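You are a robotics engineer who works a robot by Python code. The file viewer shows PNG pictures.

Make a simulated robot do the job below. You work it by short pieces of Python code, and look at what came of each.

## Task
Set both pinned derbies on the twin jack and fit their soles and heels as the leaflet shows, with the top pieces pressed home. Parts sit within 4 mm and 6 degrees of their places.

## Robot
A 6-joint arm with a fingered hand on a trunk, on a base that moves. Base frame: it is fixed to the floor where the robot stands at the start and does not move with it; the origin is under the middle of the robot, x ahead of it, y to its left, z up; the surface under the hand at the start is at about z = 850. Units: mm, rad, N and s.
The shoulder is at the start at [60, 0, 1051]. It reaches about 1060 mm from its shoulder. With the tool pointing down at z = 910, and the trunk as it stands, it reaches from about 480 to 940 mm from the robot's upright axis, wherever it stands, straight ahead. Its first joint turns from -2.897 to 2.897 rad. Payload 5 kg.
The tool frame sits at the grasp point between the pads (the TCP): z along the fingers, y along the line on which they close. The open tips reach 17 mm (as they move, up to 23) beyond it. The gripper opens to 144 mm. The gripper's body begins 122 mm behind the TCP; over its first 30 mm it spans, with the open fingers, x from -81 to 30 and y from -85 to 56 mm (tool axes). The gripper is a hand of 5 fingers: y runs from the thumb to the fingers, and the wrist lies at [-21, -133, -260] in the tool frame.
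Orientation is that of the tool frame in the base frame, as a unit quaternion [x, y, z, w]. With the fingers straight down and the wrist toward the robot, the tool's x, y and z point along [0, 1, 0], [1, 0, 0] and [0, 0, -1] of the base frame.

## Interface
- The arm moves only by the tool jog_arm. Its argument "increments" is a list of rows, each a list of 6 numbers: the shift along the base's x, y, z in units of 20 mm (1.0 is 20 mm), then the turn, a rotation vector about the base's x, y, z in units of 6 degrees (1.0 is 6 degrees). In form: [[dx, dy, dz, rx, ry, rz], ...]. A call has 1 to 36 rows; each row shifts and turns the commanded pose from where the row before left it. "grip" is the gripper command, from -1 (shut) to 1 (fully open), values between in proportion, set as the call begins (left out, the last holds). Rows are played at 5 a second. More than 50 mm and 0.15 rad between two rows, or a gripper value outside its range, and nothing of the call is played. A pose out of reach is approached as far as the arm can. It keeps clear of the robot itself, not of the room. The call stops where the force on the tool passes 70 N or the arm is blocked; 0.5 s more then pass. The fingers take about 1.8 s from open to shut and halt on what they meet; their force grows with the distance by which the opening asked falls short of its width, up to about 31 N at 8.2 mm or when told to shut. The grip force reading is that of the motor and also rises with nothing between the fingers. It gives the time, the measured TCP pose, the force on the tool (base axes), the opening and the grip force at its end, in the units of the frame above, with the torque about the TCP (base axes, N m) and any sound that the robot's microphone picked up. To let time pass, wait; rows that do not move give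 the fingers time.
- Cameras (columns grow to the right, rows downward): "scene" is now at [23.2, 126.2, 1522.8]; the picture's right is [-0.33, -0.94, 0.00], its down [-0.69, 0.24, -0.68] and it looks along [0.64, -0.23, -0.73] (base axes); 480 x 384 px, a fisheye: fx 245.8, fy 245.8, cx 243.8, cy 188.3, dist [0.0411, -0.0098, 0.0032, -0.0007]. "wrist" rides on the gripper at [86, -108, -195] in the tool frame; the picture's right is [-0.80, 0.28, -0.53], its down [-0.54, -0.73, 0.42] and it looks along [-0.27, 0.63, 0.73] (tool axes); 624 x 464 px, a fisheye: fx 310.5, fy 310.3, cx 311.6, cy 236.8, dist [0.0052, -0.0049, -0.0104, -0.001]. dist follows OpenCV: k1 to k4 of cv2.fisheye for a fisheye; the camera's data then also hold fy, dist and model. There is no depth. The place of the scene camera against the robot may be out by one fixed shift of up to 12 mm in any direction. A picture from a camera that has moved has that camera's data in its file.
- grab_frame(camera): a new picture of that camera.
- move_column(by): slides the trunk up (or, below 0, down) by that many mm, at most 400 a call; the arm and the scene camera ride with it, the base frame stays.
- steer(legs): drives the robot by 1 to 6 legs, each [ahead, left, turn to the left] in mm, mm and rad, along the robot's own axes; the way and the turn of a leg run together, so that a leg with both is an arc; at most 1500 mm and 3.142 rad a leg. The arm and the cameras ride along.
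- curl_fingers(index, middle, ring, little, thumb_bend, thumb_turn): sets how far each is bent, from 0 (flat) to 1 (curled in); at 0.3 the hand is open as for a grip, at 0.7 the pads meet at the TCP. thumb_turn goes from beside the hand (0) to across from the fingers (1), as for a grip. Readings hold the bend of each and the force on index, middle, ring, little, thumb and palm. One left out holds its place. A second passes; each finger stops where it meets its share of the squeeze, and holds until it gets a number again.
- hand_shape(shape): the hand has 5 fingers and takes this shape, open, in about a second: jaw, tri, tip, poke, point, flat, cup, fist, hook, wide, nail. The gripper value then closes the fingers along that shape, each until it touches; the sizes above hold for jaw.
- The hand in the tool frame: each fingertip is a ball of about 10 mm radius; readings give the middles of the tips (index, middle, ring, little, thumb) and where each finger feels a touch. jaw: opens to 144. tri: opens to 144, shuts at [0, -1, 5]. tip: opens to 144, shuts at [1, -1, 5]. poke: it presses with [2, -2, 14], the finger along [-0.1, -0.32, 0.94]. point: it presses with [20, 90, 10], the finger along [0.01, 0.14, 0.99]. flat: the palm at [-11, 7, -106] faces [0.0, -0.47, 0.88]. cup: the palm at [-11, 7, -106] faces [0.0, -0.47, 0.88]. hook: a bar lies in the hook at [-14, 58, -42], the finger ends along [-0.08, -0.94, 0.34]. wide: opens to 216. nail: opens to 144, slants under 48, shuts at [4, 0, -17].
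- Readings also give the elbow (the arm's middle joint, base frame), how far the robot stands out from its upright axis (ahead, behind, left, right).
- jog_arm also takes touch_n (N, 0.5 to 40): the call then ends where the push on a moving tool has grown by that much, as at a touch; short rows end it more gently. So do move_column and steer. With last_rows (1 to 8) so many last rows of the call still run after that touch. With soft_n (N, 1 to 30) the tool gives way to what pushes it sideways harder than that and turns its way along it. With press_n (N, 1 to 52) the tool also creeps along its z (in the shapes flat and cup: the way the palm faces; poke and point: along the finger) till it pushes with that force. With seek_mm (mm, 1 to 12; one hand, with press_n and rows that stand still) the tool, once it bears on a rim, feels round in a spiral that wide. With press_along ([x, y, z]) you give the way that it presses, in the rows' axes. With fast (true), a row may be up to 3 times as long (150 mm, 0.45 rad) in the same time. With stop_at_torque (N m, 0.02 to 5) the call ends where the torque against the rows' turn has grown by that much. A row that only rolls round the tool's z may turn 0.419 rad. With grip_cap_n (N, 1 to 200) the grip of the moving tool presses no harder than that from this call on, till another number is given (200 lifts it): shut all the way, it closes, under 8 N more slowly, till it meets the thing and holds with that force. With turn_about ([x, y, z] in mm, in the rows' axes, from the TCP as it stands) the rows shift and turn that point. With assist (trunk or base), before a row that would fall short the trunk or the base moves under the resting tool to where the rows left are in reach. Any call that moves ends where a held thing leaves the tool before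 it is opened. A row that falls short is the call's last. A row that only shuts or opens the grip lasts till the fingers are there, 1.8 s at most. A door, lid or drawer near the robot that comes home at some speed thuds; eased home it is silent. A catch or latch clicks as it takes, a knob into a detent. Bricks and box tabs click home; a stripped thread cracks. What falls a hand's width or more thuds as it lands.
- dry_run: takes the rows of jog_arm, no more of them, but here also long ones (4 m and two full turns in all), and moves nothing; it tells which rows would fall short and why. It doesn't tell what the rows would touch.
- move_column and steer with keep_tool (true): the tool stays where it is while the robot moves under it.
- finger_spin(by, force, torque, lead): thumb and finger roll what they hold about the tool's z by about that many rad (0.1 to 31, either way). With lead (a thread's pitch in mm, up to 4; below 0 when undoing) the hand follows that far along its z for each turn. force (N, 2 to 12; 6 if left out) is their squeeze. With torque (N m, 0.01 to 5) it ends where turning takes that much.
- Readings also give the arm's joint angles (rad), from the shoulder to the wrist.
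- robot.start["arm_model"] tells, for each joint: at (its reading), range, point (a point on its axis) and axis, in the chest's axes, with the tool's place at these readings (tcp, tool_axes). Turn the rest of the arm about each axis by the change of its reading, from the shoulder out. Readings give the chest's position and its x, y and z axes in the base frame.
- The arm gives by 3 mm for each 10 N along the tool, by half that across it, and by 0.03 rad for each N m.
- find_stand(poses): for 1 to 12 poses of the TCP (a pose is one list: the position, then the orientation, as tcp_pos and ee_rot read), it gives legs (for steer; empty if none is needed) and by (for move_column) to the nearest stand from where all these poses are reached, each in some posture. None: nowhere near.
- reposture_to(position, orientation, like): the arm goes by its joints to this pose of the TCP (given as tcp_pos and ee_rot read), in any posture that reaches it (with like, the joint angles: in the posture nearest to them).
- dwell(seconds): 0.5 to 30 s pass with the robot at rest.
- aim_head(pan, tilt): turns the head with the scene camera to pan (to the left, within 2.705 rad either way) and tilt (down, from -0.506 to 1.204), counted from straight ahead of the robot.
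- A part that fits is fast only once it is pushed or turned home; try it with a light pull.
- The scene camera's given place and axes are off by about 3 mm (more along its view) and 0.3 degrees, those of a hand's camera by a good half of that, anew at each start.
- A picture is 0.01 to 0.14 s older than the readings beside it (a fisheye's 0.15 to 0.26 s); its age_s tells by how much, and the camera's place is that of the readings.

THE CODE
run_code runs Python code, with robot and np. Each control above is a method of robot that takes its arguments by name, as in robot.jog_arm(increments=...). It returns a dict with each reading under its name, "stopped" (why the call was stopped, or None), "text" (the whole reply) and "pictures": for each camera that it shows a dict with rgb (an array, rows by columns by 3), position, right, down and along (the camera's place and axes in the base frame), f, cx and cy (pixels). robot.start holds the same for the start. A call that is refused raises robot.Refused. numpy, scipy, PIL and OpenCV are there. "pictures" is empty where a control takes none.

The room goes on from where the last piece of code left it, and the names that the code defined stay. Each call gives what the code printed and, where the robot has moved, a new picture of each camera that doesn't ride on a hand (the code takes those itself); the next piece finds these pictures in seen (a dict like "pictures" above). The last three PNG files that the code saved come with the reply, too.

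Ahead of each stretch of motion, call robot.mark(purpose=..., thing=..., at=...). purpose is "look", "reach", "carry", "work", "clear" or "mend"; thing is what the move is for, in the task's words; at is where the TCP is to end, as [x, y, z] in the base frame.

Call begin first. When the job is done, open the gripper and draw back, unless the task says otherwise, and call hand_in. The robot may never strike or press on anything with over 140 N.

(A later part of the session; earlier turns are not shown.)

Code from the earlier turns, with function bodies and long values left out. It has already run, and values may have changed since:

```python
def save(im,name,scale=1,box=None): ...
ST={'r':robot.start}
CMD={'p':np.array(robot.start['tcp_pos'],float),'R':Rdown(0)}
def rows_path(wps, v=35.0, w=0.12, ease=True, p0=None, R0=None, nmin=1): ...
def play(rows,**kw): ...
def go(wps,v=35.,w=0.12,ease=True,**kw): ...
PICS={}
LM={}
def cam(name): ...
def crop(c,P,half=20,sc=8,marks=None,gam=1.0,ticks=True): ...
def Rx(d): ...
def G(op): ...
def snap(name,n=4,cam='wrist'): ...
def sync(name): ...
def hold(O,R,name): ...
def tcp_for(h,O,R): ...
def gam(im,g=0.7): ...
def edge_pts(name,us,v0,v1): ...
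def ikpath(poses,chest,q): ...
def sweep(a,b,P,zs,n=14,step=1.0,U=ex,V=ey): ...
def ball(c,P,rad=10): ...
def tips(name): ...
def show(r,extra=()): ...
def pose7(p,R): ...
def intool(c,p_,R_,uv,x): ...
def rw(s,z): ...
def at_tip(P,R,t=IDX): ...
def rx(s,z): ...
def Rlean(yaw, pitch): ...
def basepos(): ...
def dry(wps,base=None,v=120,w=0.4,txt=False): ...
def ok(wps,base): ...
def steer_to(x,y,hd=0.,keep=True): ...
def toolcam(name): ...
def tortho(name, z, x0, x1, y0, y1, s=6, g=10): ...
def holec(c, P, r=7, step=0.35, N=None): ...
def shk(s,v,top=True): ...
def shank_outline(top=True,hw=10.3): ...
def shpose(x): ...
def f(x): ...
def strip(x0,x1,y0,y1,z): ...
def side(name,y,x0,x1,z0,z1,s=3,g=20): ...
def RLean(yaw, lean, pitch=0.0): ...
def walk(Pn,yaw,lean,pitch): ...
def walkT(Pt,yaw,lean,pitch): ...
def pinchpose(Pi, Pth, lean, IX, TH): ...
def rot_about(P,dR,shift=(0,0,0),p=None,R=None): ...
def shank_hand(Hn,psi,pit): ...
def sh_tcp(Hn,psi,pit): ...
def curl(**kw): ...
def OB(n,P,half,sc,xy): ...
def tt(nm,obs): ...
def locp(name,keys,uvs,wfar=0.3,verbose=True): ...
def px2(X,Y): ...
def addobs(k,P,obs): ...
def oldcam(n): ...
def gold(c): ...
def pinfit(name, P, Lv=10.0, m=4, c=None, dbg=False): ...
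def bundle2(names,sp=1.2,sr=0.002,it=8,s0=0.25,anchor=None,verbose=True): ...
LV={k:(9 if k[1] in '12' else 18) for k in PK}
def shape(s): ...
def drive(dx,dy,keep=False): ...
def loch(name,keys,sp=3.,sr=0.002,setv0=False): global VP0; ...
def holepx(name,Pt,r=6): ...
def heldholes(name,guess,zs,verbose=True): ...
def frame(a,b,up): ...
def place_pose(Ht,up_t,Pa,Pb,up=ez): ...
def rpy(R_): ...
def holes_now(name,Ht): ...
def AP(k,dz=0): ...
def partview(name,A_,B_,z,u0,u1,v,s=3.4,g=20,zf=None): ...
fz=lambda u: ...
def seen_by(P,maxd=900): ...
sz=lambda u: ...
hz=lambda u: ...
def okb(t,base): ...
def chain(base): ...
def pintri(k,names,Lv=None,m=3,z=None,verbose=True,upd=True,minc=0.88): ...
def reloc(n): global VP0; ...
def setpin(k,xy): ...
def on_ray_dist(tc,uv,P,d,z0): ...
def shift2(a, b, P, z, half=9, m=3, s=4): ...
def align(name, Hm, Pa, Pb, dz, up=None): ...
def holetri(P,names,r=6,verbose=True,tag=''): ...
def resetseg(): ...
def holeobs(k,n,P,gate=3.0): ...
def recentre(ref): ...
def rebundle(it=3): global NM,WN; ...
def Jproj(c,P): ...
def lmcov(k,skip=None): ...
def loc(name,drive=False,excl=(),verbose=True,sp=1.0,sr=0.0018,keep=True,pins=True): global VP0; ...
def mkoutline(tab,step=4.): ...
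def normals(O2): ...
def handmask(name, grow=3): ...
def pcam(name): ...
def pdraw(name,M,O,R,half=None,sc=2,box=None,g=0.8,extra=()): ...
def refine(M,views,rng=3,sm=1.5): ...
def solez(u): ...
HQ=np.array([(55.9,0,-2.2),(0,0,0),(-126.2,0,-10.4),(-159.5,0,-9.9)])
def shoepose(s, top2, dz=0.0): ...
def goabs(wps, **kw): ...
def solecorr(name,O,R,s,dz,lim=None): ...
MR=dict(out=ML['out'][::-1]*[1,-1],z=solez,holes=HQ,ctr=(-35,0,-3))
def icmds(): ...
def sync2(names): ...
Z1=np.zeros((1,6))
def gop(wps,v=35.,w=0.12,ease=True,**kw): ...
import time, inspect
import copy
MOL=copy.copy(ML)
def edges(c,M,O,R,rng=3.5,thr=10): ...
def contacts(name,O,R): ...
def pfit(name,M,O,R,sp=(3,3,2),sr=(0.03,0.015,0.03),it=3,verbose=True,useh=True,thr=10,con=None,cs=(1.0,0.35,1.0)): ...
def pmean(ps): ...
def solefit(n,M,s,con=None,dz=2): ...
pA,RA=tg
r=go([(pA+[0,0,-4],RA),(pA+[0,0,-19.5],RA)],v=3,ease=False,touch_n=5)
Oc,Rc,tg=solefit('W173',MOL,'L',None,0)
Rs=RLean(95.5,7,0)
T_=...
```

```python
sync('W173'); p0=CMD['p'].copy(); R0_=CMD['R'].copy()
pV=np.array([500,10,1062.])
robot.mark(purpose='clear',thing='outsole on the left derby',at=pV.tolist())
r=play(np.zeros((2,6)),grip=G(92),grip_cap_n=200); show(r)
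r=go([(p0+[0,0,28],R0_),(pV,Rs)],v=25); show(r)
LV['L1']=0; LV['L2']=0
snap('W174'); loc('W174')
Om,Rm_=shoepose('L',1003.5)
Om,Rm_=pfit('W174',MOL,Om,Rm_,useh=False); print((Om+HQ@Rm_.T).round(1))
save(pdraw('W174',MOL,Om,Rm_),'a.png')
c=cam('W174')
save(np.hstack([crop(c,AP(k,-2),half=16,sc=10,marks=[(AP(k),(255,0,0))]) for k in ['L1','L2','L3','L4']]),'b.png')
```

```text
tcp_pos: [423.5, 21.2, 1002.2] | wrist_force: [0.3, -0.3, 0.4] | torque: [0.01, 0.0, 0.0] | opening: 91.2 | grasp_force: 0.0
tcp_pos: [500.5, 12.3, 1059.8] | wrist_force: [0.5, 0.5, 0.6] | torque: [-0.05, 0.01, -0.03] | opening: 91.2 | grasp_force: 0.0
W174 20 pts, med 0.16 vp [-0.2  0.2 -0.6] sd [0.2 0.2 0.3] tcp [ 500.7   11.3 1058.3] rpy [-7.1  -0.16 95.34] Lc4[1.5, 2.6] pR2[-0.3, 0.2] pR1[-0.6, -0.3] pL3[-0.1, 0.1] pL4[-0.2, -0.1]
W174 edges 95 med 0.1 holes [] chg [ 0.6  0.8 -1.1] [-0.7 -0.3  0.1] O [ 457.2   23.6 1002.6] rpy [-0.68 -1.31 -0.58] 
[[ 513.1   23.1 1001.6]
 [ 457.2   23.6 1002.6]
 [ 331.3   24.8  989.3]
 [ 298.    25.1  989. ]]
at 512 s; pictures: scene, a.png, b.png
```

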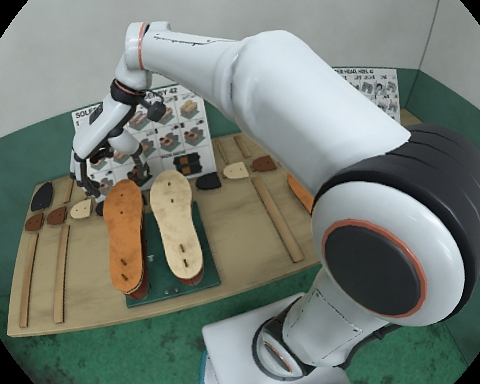

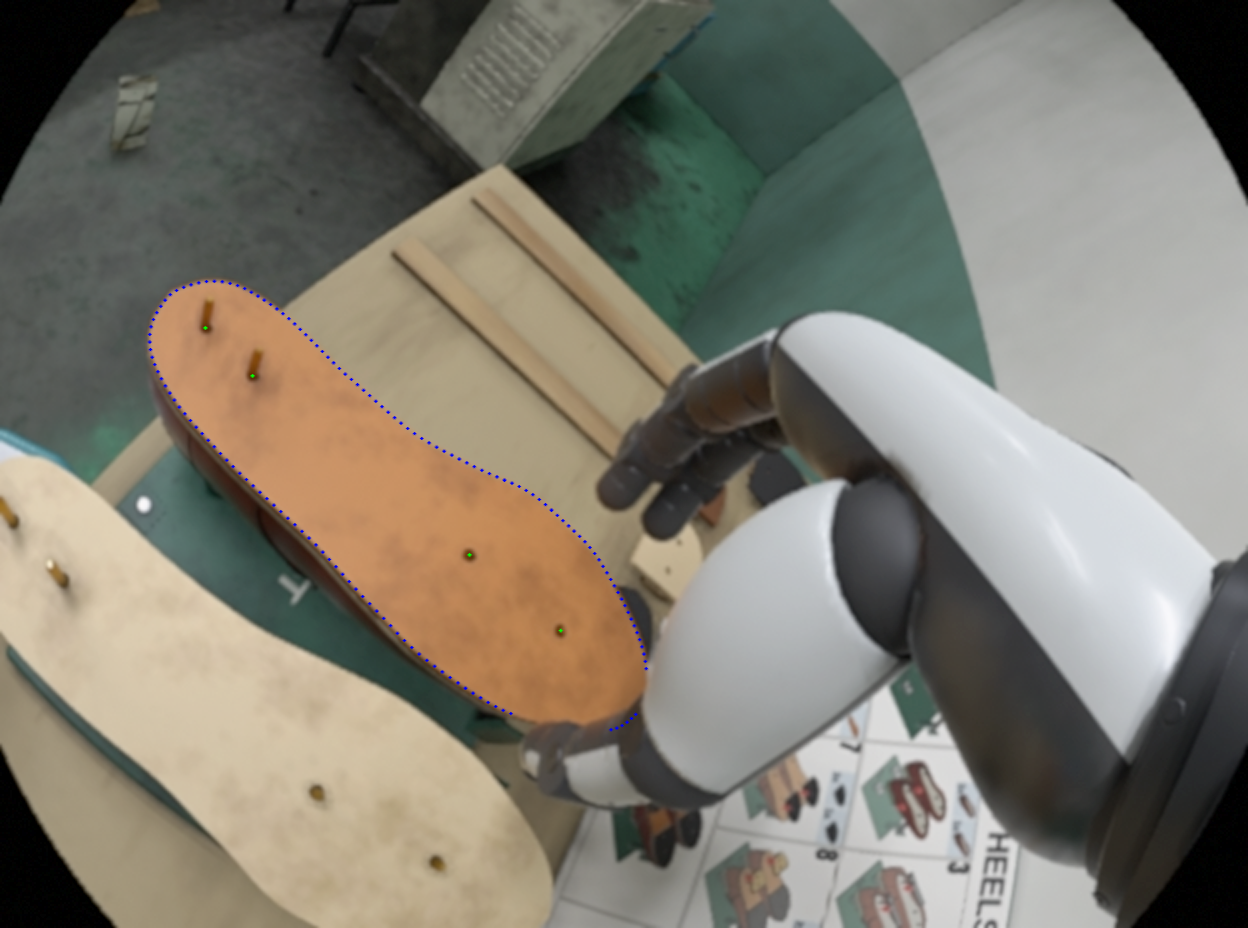

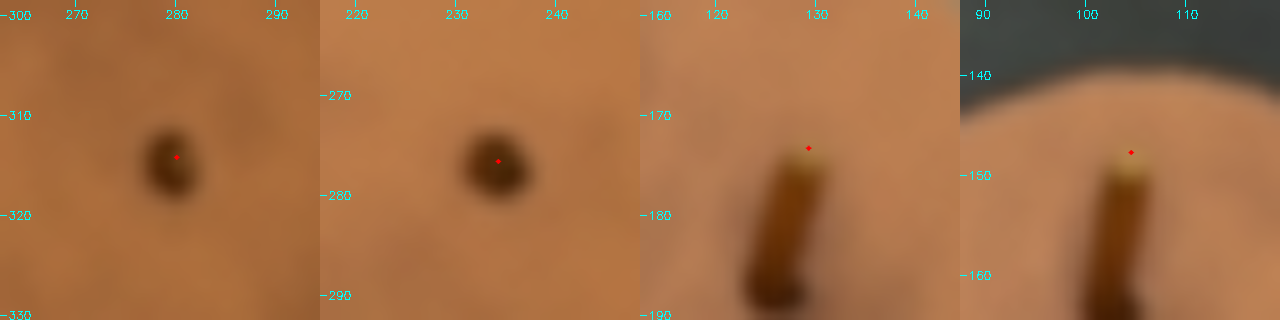

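```python
robot.mark(purpose='reach',thing='outsole for the right derby',at=[441,-486,875])
print(ST['r']['stands out'],ST['r']['robot x, y, heading'])
r=drive(0,-165); show(r,['robot x, y, heading'])
snap('W175'); loc('W175',drive=True)
save(PICS['W175']['rgb'],'a.png',2)
```

```text
[527.0, 319.0, 369.0, 319.0] [43.1, -257.6, 0.001]
tcp_pos: [500.9, -151.5, 1058.1] | wrist_force: [-0.2, 0.0, -0.4] | torque: [-0.01, 0.03, 0.02] | opening: 91.2 | grasp_force: 0.0 | robot x, y, heading: [48.4, -423.1, 0.003]
W175 18 pts, med 0.2 vp [ 0.2 -2.4  1.5] sd [0.3 0.3 0.4] tcp [ 502.2 -154.8 1059.4] rpy [-7.25 -0.48 95.37] pR2[-0.2, -0.1] pR1[-0.5, -0.1] pL3[-0.1, 0.2] pL4[0.4, -0.8] pR3[0.3, -1.2] pR4[0.4, -1.0]
at 513 s; pictures: scene, a.png
```

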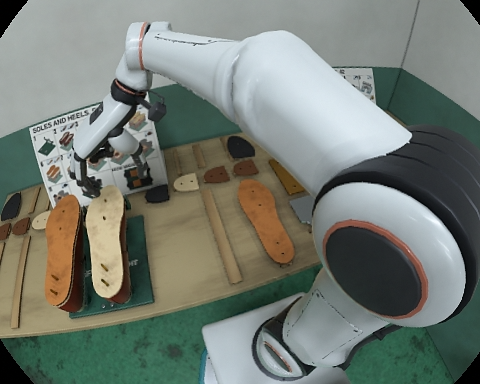

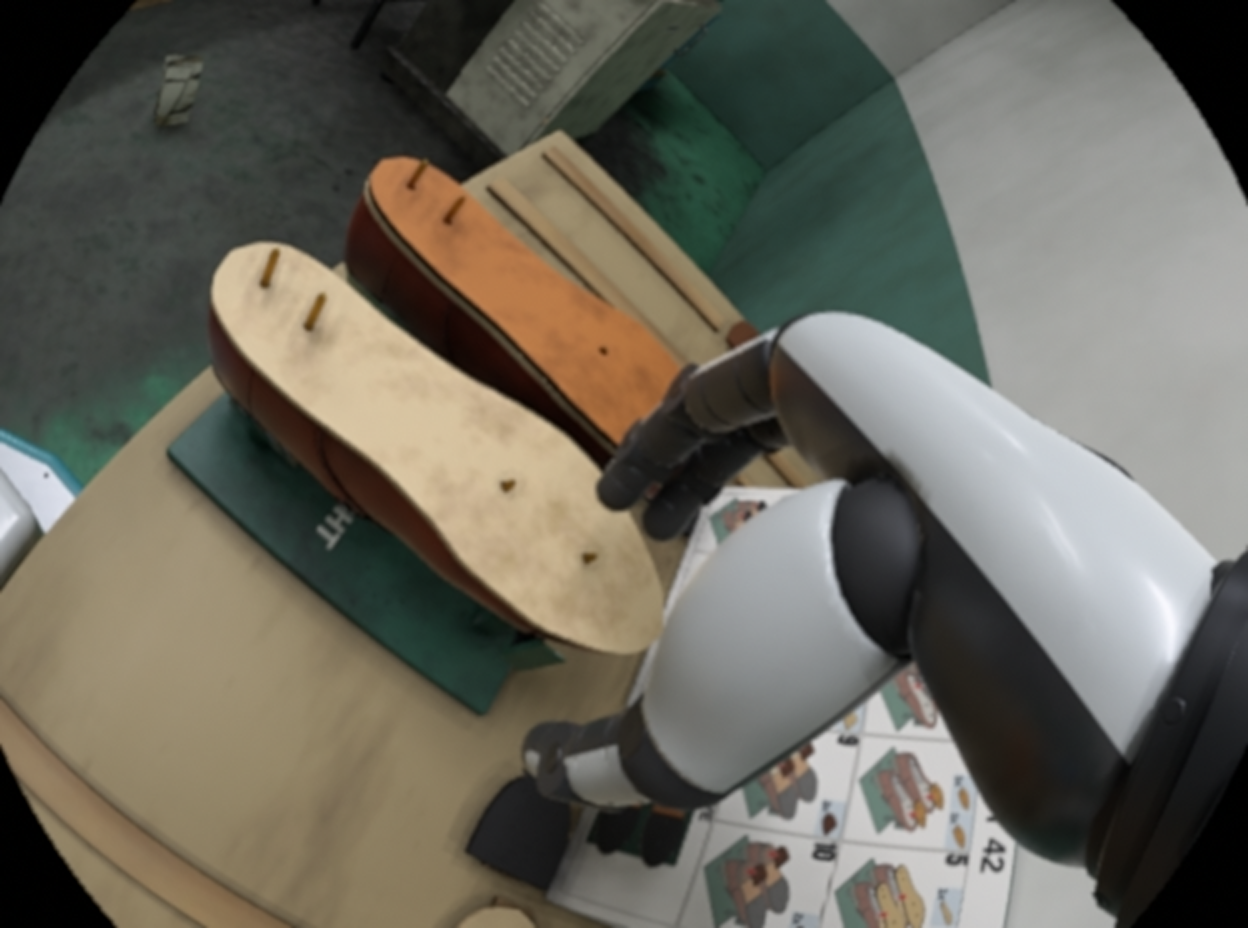

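```python
sync('W175')
pP=np.array([448,-484,925.])
wps=[(np.array([485,-270,1035.]),Rs),(pP,Rs)]
print(dry(wps+[(np.array([441,-486,875.]),Rs)]))
r=go(wps,v=40,grip=G(100)); show(r)
snap('W176'); loc('W176')
MOR=copy.copy(MR); MOR['out']=MR['out'].copy(); MOR['hc']=15
Ob=np.array([473,-489,874.3]); 
Ob,Rb=pfit('W176',MOR,Ob,np.eye(3),sp=(3,4,1),sr=(0.01,0.005,0.03))
save(pdraw('W176',MOR,Ob,Rb),'a.png')
```

```text
every row is in reach
tcp_pos: [447.2, -480.9, 927.1] | wrist_force: [0.8, -0.5, -0.7] | torque: [-0.02, 0.02, -0.01] | opening: 98.2 | grasp_force: 0.0
W176 27 pts, med 0.15 vp [-1.   0.8  0.6] sd [0.2 0.2 0.4] tcp [ 446.4 -481.7  927.5] rpy [-7.35 -0.28 95.3 ] Ro2[-0.5, 0.5]
W176 edges 100 med 0.07 holes [[-0.1, 0.1], [-0.2, 0.3], [-0.3, 0.0]] chg [-0.3  0.1  0.5] [-0.3  0.1 -0.1] O [ 472.7 -489.   874.8] rpy [-0.27  0.12 -0.05]
at 516 s; pictures: scene, a.png
```

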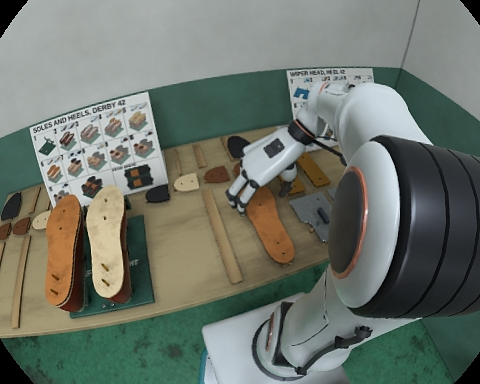

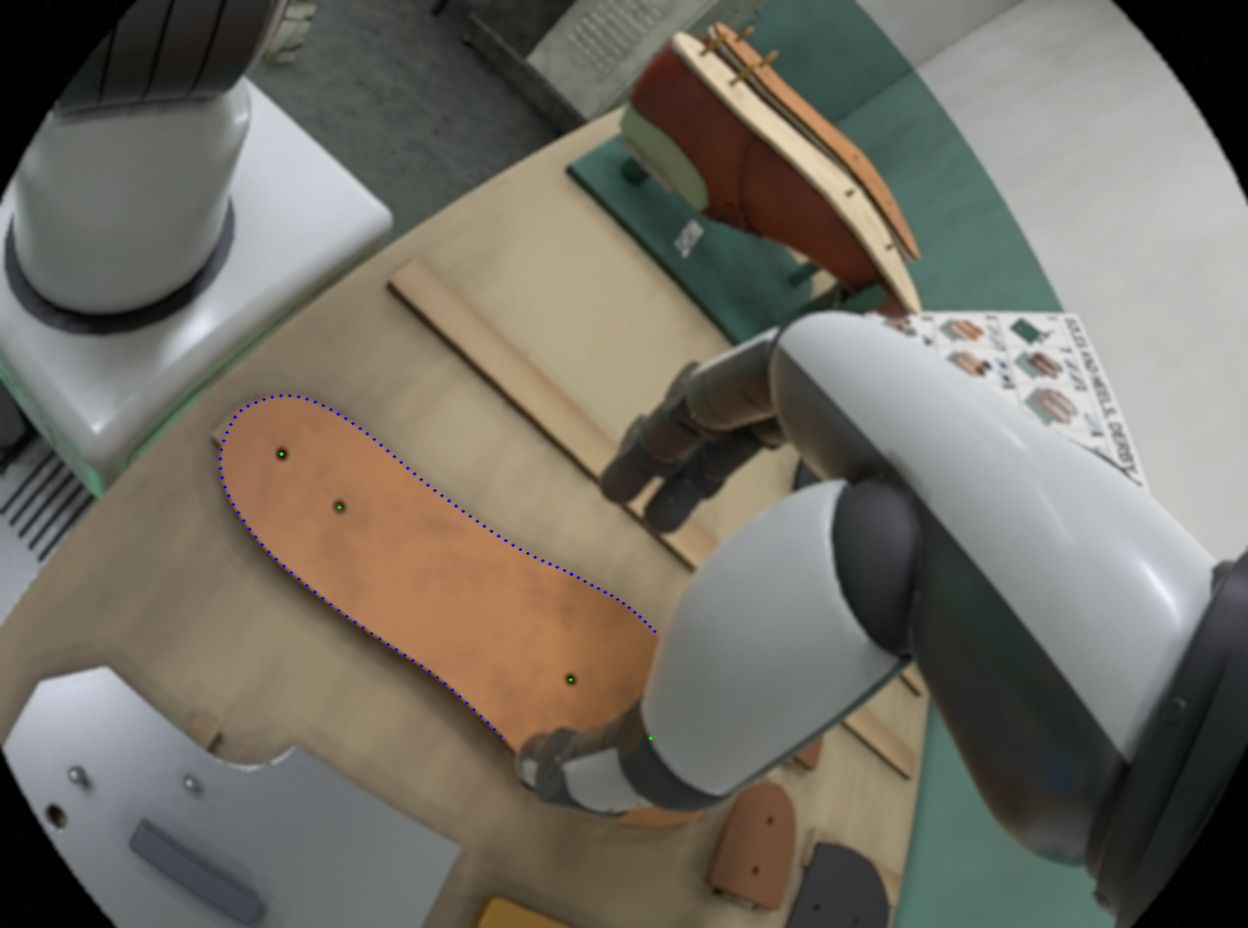

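```python
sync('W176')
pG=np.array([472.7-30,-489+2.8,873.7])
r=gop([(pG+[0,0,22],Rs),(pG,Rs)],v=18); show(r)
snap('W177'); loc('W177')
O_,R__=pfit('W177',MOR,Ob,Rb,sp=(3,3,1.5),sr=(0.01,0.005,0.03))
tp=contacts('W177',O_,R__); print(tp.round(1),(tp[:,2]-solez(tp[:,0])).round(1))
save(pdraw('W177',MOR,O_,R__),'a.png')
```

```text
tcp_pos: [441.7, -484.3, 870.9] | wrist_force: [-0.2, 0.6, 0.5] | torque: [0.02, 0.0, -0.03] | opening: 98.2 | grasp_force: 0.1
W177 39 pts, med 0.15 vp [ 0.  -0.6  4.5] sd [0.1 0.2 0.3] tcp [ 442.5 -486.5  875.2] rpy [-6.65  0.59 95.74] 
W177 edges 81 med 0.09 holes [[-0.0, 0.2], [-0.5, 0.1]] chg [ 0.   0.4 -0.5] [-0.2 -0.1 -0. ] O [ 472.8 -488.5  874.3] rpy [-0.44  0.04 -0.06] 
[[-47.8  60.5  -5.6]
 [-22.1  63.1  -4.3]
 [-23.9 -59.3  -2.5]] [-0.6 -2.2 -0.3]
at 518 s; pictures: scene, a.png
```

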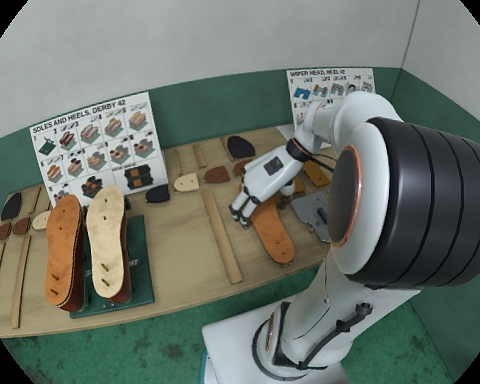

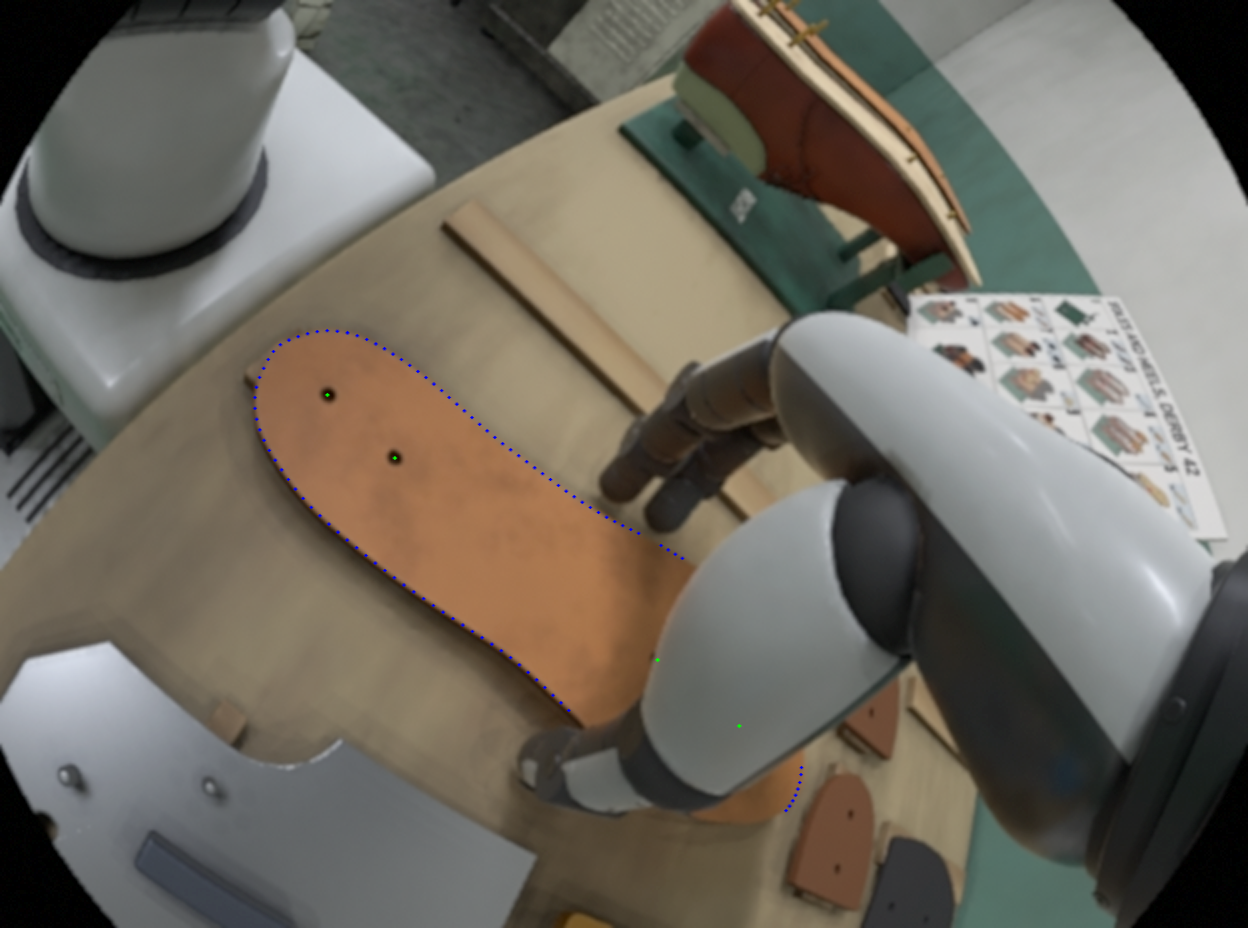

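```python
rows=np.zeros((4,6)); rows[0,2]=-1.7/20
r=play(rows,grip=G(60),grip_cap_n=13); show(r,['finger forces'])
for k in ('Ro1','Ro2','Ro3','Ro4'): LM[k]['gone']=True
snap('W178'); loc('W178')
Og,Rg=pfit('W178',MOR,O_,R__)
MOR['gam']=2.2
refine(MOR,[('W176',Ob,Rb),('W177',O_,R__),('W178',Og,Rg)])
Og,Rg=pfit('W178',MOR,Og,Rg)
con=contacts('W178',Og,Rg); print(con.round(1),(con[:,2]-solez(con[:,0])).round(1))
hS=hold(Og,Rg,'W178')
save(pdraw('W178',MOR,Og,Rg),'a.png')
```

```text
tcp_pos: [443.0, -486.5, 869.1] | wrist_force: [1.0, 0.7, -0.2] | torque: [0.02, 0.0, -0.01] | opening: 75.9 | grasp_force: 13.1 | finger forces: [5.9, 6.3, 0.1, 0.1, 11.9, 0.0]
W178 38 pts, med 0.13 vp [0.  1.1 0. ] sd [0.5 0.3 0.4] tcp [ 443.5 -486.6  869.3] rpy [-6.63  0.62 95.62] 
W178 edges 74 med 0.08 holes [[-0.0, 0.2], [-0.5, 0.1]] chg [ 1.2 -0.9 -0.3] [0.8 0.3 0.4] O [ 474.  -489.2  873.8] rpy [0.33 0.31 0.33] 
refined 74 of 173 spread 0.03
W178 edges 44 med 0.03 holes [[0.0, 0.2], [-0.4, 0.0]] chg [-0.  -0.1  0.2] [ 0.1 -0.1 -0.1] O [ 474.  -489.4  874. ] rpy [0.4  0.24 0.26] 
[[-47.   47.9 -13.7]
 [-22.2  52.6  -9.5]
 [-25.5 -47.8  -7.9]] [-8.8 -7.4 -5.5]
at 519 s; pictures: scene, a.png
```

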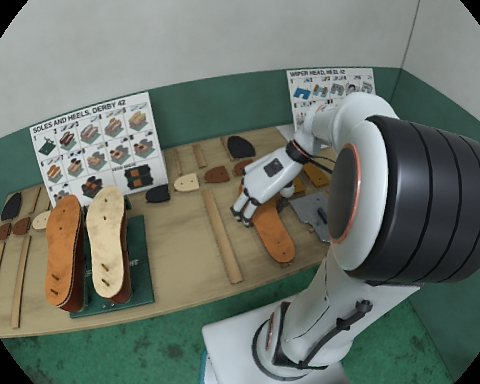

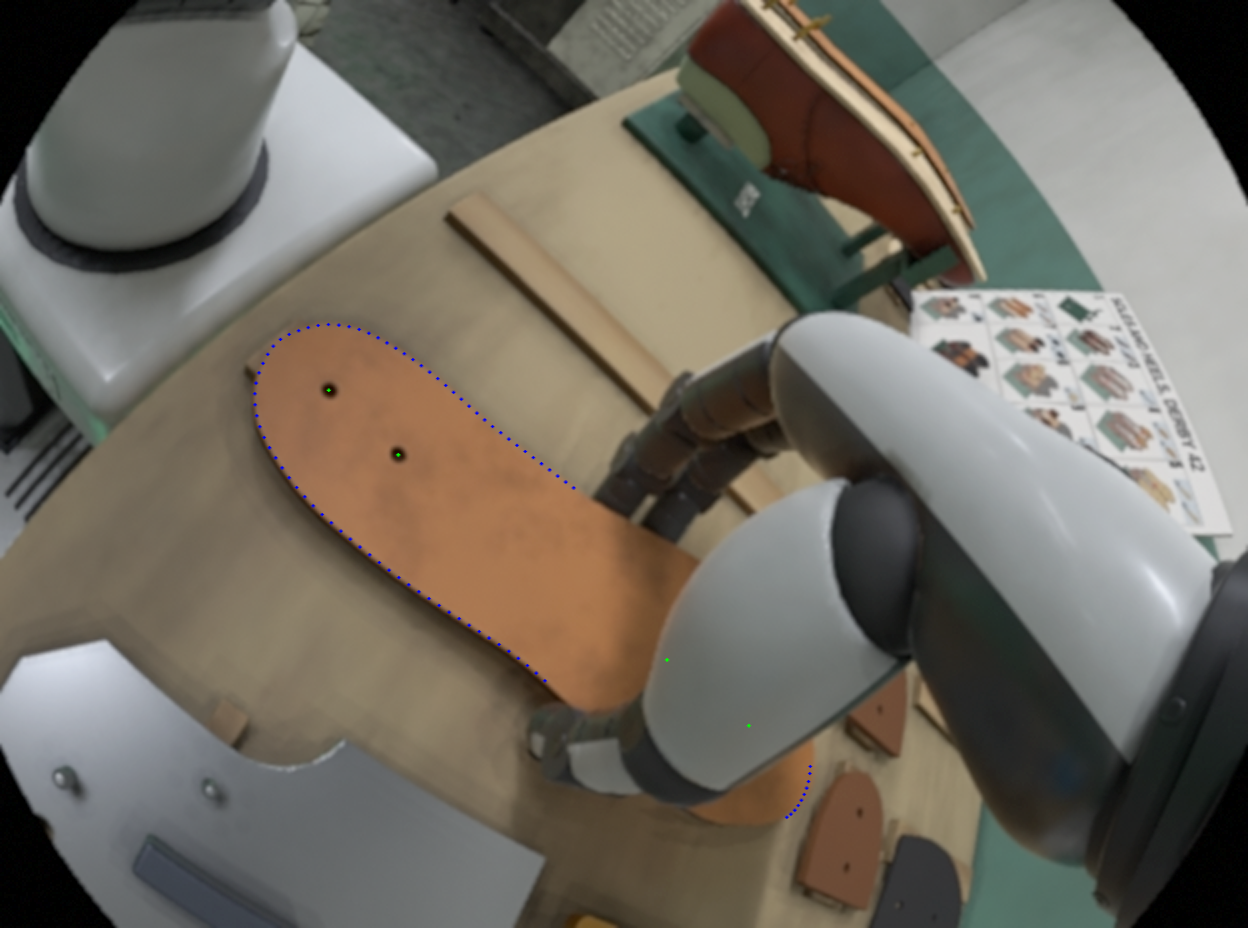

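```python
r=play(np.zeros((1,6)),grip=G(85)); show(r)
sync('W178'); p0=CMD['p'].copy()
pA,RA=rot_about(p0,Rx(0.7),(-0.5,0,4.3))
r=gop([(pA,RA)],v=5); show(r)
snap('W179'); loc('W179')
O_,R__=pfit('W179',MOR,Og,Rg,sp=(3,3,1.5),sr=(0.01,0.005,0.03))
tp=contacts('W179',O_,R__); print(tp.round(1),(tp[:,2]-solez(tp[:,0])).round(1))
for n in ['W163','W164','W176','W177','W178','W179']: print(n,PICS[n]['r']['chest position'],PICS[n].get('age_s'),PICS[n]['r']['joint angles'])
```

```text
tcp_pos: [442.5, -486.2, 868.8] | wrist_force: [0.1, 0.5, -0.5] | torque: [0.01, 0.01, -0.02] | opening: 86.5 | grasp_force: 0.1
tcp_pos: [440.7, -485.2, 873.6] | wrist_force: [0.4, -0.3, -0.4] | torque: [0.0, -0.01, 0.0] | opening: 86.6 | grasp_force: 0.0
W179 39 pts, med 0.15 vp [ 1.2  0.4 -1. ] sd [0.5 0.3 0.4] tcp [ 442.7 -485.8  872.4] rpy [-6.8   0.18 95.57] 
W179 edges 63 med 0.06 holes [[-0.2, 0.3], [-0.3, 0.1]] chg [-0.2 -0.6 -0.1] [-0.4  0.   0.5] O [ 473.8 -489.7  873.9] rpy [0.   0.24 0.74] 
[[-47.   56.1  -9.3]
 [-22.8  58.3  -6.6]
 [-26.3 -49.4  -6.5]] [-4.4 -4.4 -4. ]
W163 [44.9, -257.4, 951.5] 0.24 [-0.077, -0.389, 0.0, 2.101, 0.194, 1.606, -2.218]
W164 [44.7, -257.5, 951.6] 0.24 [-0.089, -0.433, 0.0, 2.142, 0.222, 1.541, -2.229]
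W176 [44.8, -420.9, 951.8] 0.211 [0.518, -0.115, 0.0, 2.075, 0.012, 1.826, -2.932]
W177 [44.9, -420.9, 951.7] 0.227 [0.522, -0.056, 0.0, 2.155, 0.068, 1.679, -2.941]
W178 [44.9, -420.9, 951.8] 0.227 [0.522, -0.054, 0.0, 2.157, 0.072, 1.672, -2.941]
W179 [44.8, -420.9, 951.8] 0.209 [0.527, -0.061, 0.0, 2.155, 0.07, 1.688, -2.951]
at 522 s; pictures: scene
```

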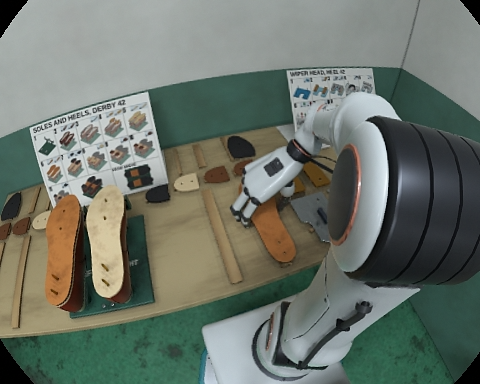

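```python
rows=np.zeros((4,6)); rows[0,2]=1.3/20
r=play(rows,grip=G(60),grip_cap_n=13); show(r,['finger forces'])
snap('W180'); loc('W180')
Og,Rg=pfit('W180',MOR,O_,R__)
con=contacts('W180',Og,Rg); print(con.round(1),(con[:,2]-solez(con[:,0])).round(1))
hS=hold(Og,Rg,'W180')
save(pdraw('W180',MOR,Og,Rg),'a.png')
```

```text
tcp_pos: [441.9, -484.9, 875.2] | wrist_force: [-0.4, -0.4, -0.5] | torque: [0.02, -0.01, 0.0] | opening: 75.4 | grasp_force: 12.9 | finger forces: [4.3, 7.6, 0.1, 0.0, 11.7, 0.1]
W180 36 pts, med 0.15 vp [ 0.2  1.  -0.8] sd [0.5 0.3 0.5] tcp [ 443.1 -485.2  874.4] rpy [-6.83  0.13 95.6 ] 
W180 edges 48 med 0.04 holes [[-0.0, 0.3], [-0.3, -0.0]] chg [1.1 1.4 0.2] [-0.3 -0.1 -0.2] O [ 474.8 -488.3  874.2] rpy [-0.32  0.11  0.52] 
[[-47.3  47.1  -6.6]
 [-23.2  52.2  -4.6]
 [-27.2 -48.7  -4.6]] [-1.7 -2.4 -2. ]
at 523 s; pictures: scene, a.png
```

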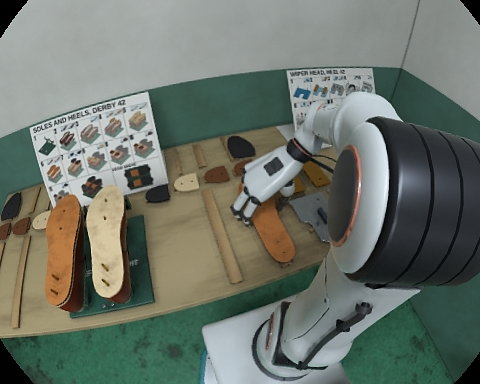

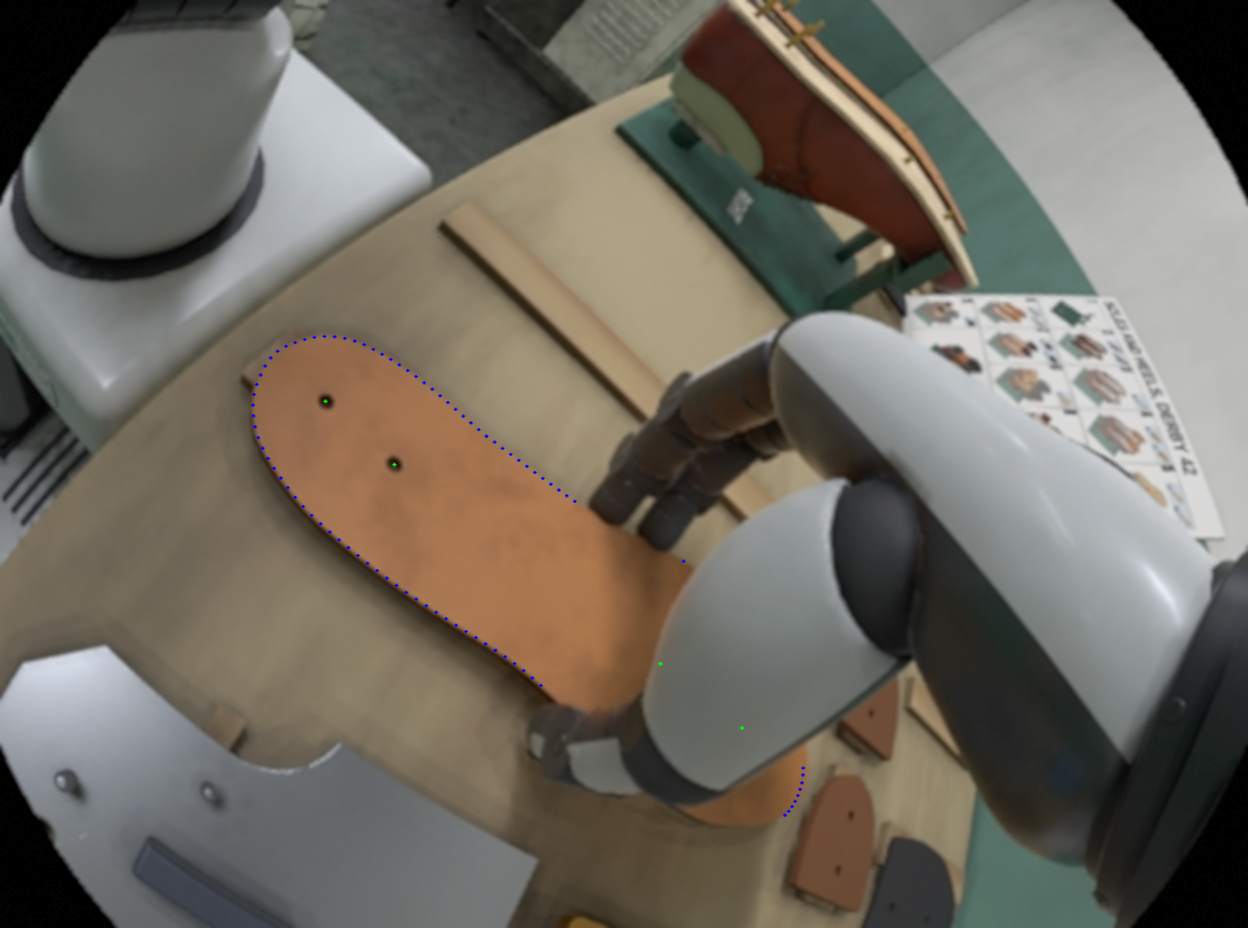

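```python
sync2(['W179','W180'])
Ot,Rt_=shoepose('R',1003.0,0); pT,RT=tcp_for(hS,Ot,Rt_); print(pT.round(1),rpy(RT))
p0=CMD['p'].copy(); R0_=CMD['R'].copy()
wps=[(p0+[0,0,16],R0_),(p0+[-2,30,80],R0_),(np.array([434,-290,1040.]),RT),(np.array([430,-230,1060.]),RT),(np.array([pT[0],pT[1]-10,1058.]),RT)]
print(dry(wps+[(pT+[0,0,37],RT),(pT,RT)]))
robot.mark(purpose='carry',thing='outsole for the right derby',at=pT.round(0).tolist())
rows=np.vstack([rows_path([wps[0]],v=8,ease=False),rows_path(wps[1:],v=30,p0=wps[0][0],R0=wps[0][1]),Z1]); print(len(rows))
r=play(rows); show(r,['finger forces'])
snap('W181'); loc('W181')
Oc,Rc,tg=solefit('W181',MOR,'R',con,0)
```

```text
[ 425.   -94.  1002.5] [-8.010e+00 -9.000e-02  9.503e+01]
every row is in reach
20
tcp_pos: [424.9, -105.1, 1060.5] | wrist_force: [-0.4, -1.3, -1.3] | torque: [0.01, 0.03, 0.01] | opening: 74.5 | grasp_force: 13.3 | finger forces: [5.1, 7.8, 0.1, 0.0, 12.5, 0.1]
W181 13 pts, med 0.07 vp [-0.1  1.4 -0.2] sd [0.3 0.4 0.5] tcp [ 424.8 -104.5 1059.4] rpy [-7.87 -0.44 95.21] pL3[-0.3, 0.3] pL4[0.3, -0.3]
W181 edges 79 med 0.07 holes [] chg [ 0.1 -0.1  0.1] [-0.1  0.1  0. ] O [ 457.4 -108.8 1060.2] rpy [-0.16 -1.41  0.4 ] 
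[[513.3, -108.4, 1059.4], [457.4, -108.8, 1060.2], [331.5, -109.7, 1046.7], [298.2, -109.9, 1046.4]]
W181 edges 81 med 0.18 holes [] chg [-0.5  0.5 -0.5] [ 0.5 -0.5 -0.1] O [ 456.8 -108.4 1060. ] rpy [ 0.33 -1.88  0.31] [[0.5, 0.7, 0.6], [-0.2, 0.5, 0.2], [-1.1, 2.1, 1.6]]
[[512.8, -108.0, 1059.6], [456.8, -108.4, 1060.0], [331.0, -109.0, 1045.4], [297.7, -109.2, 1044.8]]
pins [[512.4, -97.4, 1001.0], [456.6, -97.5, 1002.3], [330.6, -97.4, 1010.7], [297.7, -97.2, 1010.3]]
shift [-0.5 11.5  0. ] turn -0.4 z [1059.5 1060.1 1046.1 1045.6]
at 528 s; pictures: scene, a.png, b.png
```

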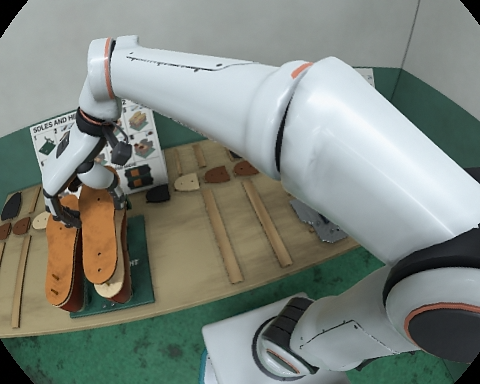

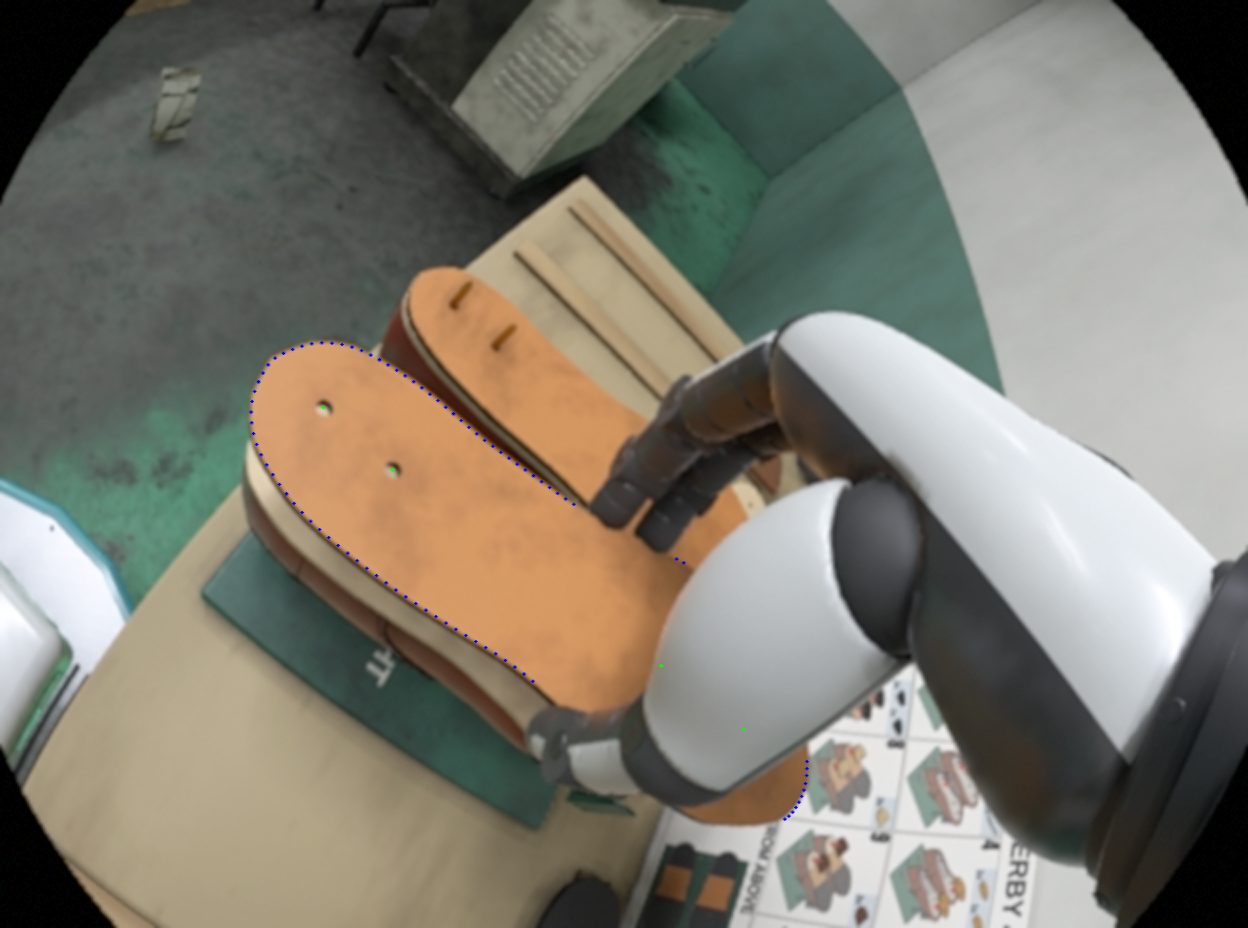

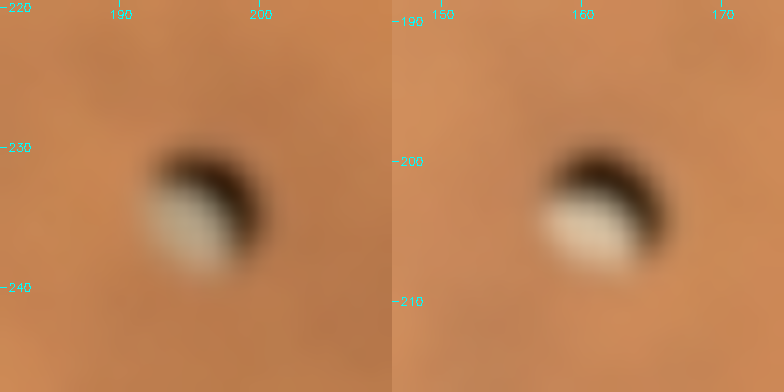

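```python
hS=hold(Oc,Rc,'W181'); sync('W181')
pA,RA=solecorr('W181',Oc,Rc,'R',23.5)
r=gop([(pA+[0,-2,8],RA),(pA,RA)],v=10); show(r)
snap('W182'); loc('W182')
Oc,Rc,tg=solefit('W182',MOR,'R',con,2)
```

```text
shift [ -0.5  11.5 -23.5] turn -0.4 z [1059.5 1060.1 1046.1 1045.6]
tcp_pos: [424.8, -93.2, 1034.6] | wrist_force: [0.5, -0.4, -1.4] | torque: [0.01, -0.01, -0.04] | opening: 74.5 | grasp_force: 12.9
W182 11 pts, med 0.05 vp [0.1 0.2 2. ] sd [0.3 0.4 0.5] tcp [ 424.8  -93.9 1037.1] rpy [-7.86 -0.23 94.65] pL3[-0.1, -0.0] pL4[0.4, -0.8]
W182 edges 81 med 0.07 holes [] chg [ 0.1 -0.   0.1] [-0.1  0.   0. ] O [ 457.3  -98.5 1038.1] rpy [-0.35 -1.48 -0.14] 
[[513.3, -98.7, 1037.4], [457.3, -98.5, 1038.1], [331.4, -98.3, 1024.5], [298.1, -98.2, 1024.1]]
W182 edges 83 med 0.22 holes [] chg [-0.6  0.6 -0.7] [ 0.6 -0.5 -0.1] O [ 456.7  -98.  1037.8] rpy [ 0.22 -1.99 -0.24] [[0.5, 0.7, 0.5], [-0.2, 0.5, 0.1], [-1.1, 2.1, 1.6]]
[[512.7, -98.3, 1037.5], [456.7, -98.0, 1037.8], [331.0, -97.5, 1023.0], [297.7, -97.3, 1022.3]]
pins [[512.4, -97.4, 1001.0], [456.6, -97.5, 1002.3], [330.6, -97.4, 1010.7], [297.7, -97.2, 1010.3]]
shift [-0.4  0.7 -2. ] turn 0.14 z [1037.4 1038.  1023.7 1023.2]
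at 529 s; pictures: scene, a.png, b.png
```

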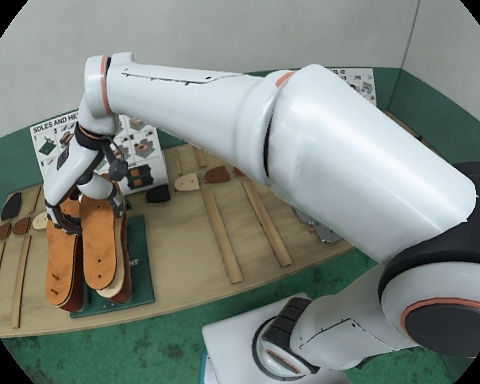

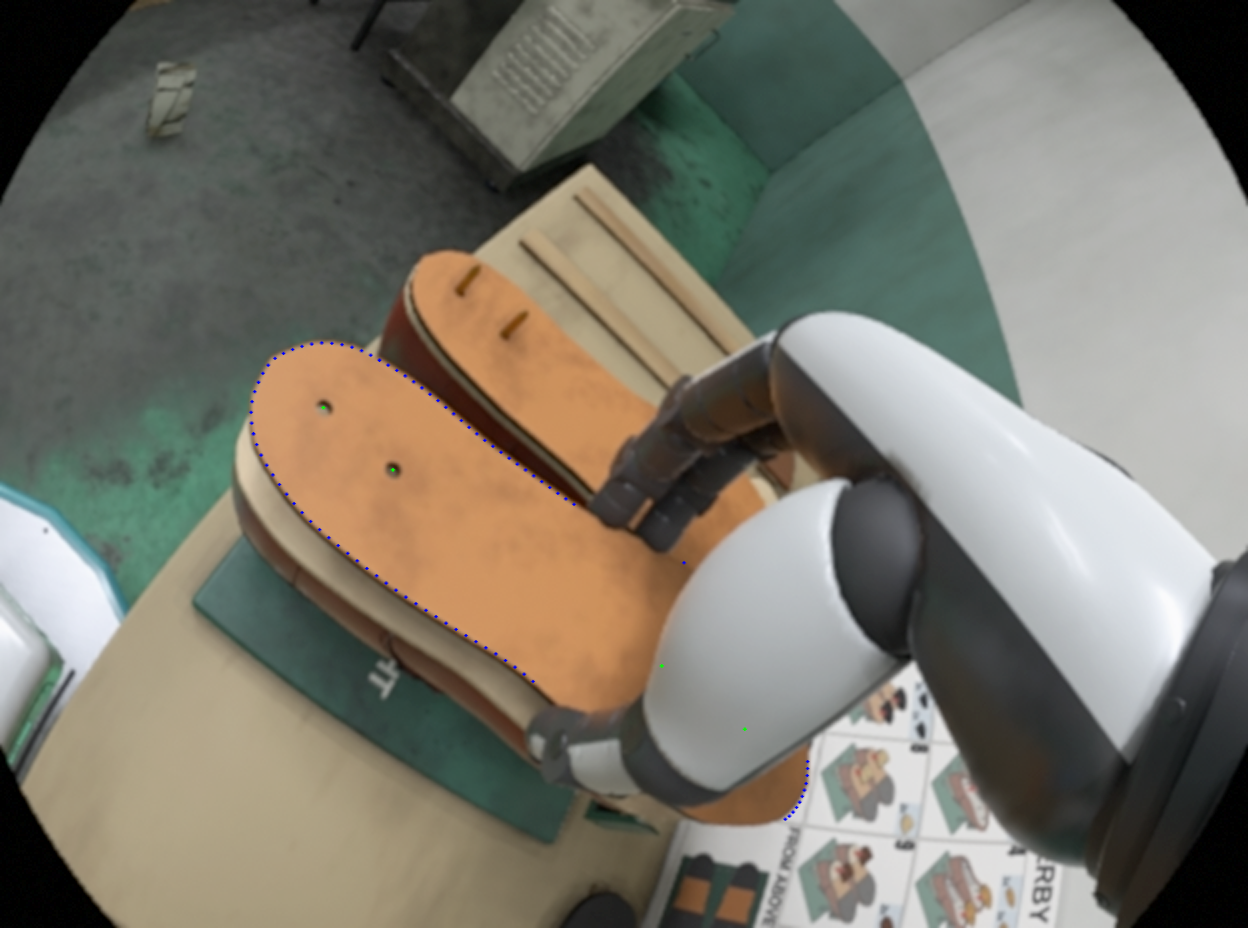

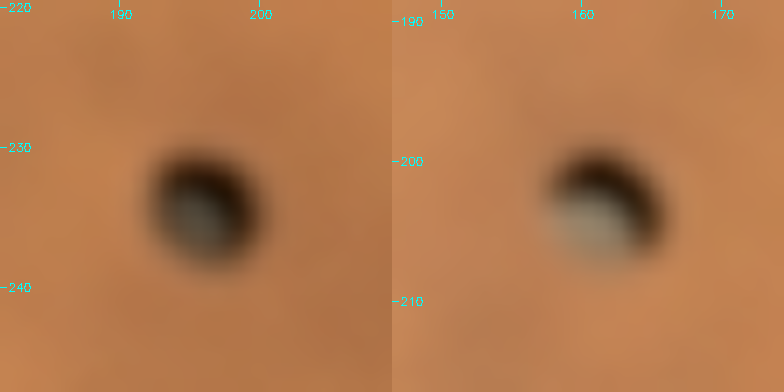

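```python
hS=hold(Oc,Rc,'W182'); sync('W182')
pA,RA=tg; pA=pA+[0,0.5,0]
r=go([(pA,RA),(pA+[0,0,-13],RA)],v=3,ease=False,touch_n=4); show(r,['finger forces'])
snap('W183'); loc('W183')
Oc,Rc,tg=solefit('W183',MOR,'R',con,0)
```

```text
tcp_pos: [422.8, -90.6, 1020.3] | wrist_force: [0.1, 0.3, -1.8] | torque: [-0.06, 0.02, 0.06] | opening: 74.5 | grasp_force: 13.3 | finger forces: [5.0, 7.5, 0.0, 0.0, 12.4, 0.0]
W183 11 pts, med 0.07 vp [ 1.2 -0.8  1.7] sd [0.3 0.4 0.5] tcp [ 424.5  -92.4 1021.6] rpy [-7.94 -0.28 94.69] pL3[-0.1, 0.1] pL4[0.7, -0.9]
W183 edges 81 med 0.08 holes [] chg [ 0.1 -0.   0.1] [-0.2  0.1  0.1] O [ 457.2  -96.9 1022.6] rpy [-0.36 -1.57  0.11] 
[[513.1, -96.8, 1021.9], [457.2, -96.9, 1022.6], [331.3, -97.2, 1008.8], [298.0, -97.3, 1008.3]]
W183 edges 82 med 0.2 holes [] chg [-0.6  0.6 -0.7] [ 0.6 -0.5 -0.1] O [ 456.5  -96.5 1022.2] rpy [ 0.26 -2.11  0.  ] [[0.6, 0.8, 0.6], [-0.1, 0.6, 0.1], [-1.3, 2.1, 1.6]]
[[512.5, -96.4, 1022.1], [456.5, -96.5, 1022.2], [330.8, -96.4, 1007.2], [297.5, -96.4, 1006.5]]
pins [[512.4, -97.4, 1001.0], [456.6, -97.5, 1002.3], [330.6, -97.4, 1010.7], [297.7, -97.2, 1010.3]]
shift [-0.3 -0.6  0. ] turn -0.11 z [1022.  1022.4 1008.  1007.4]
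at 531 s; pictures: scene, a.png, b.png
```

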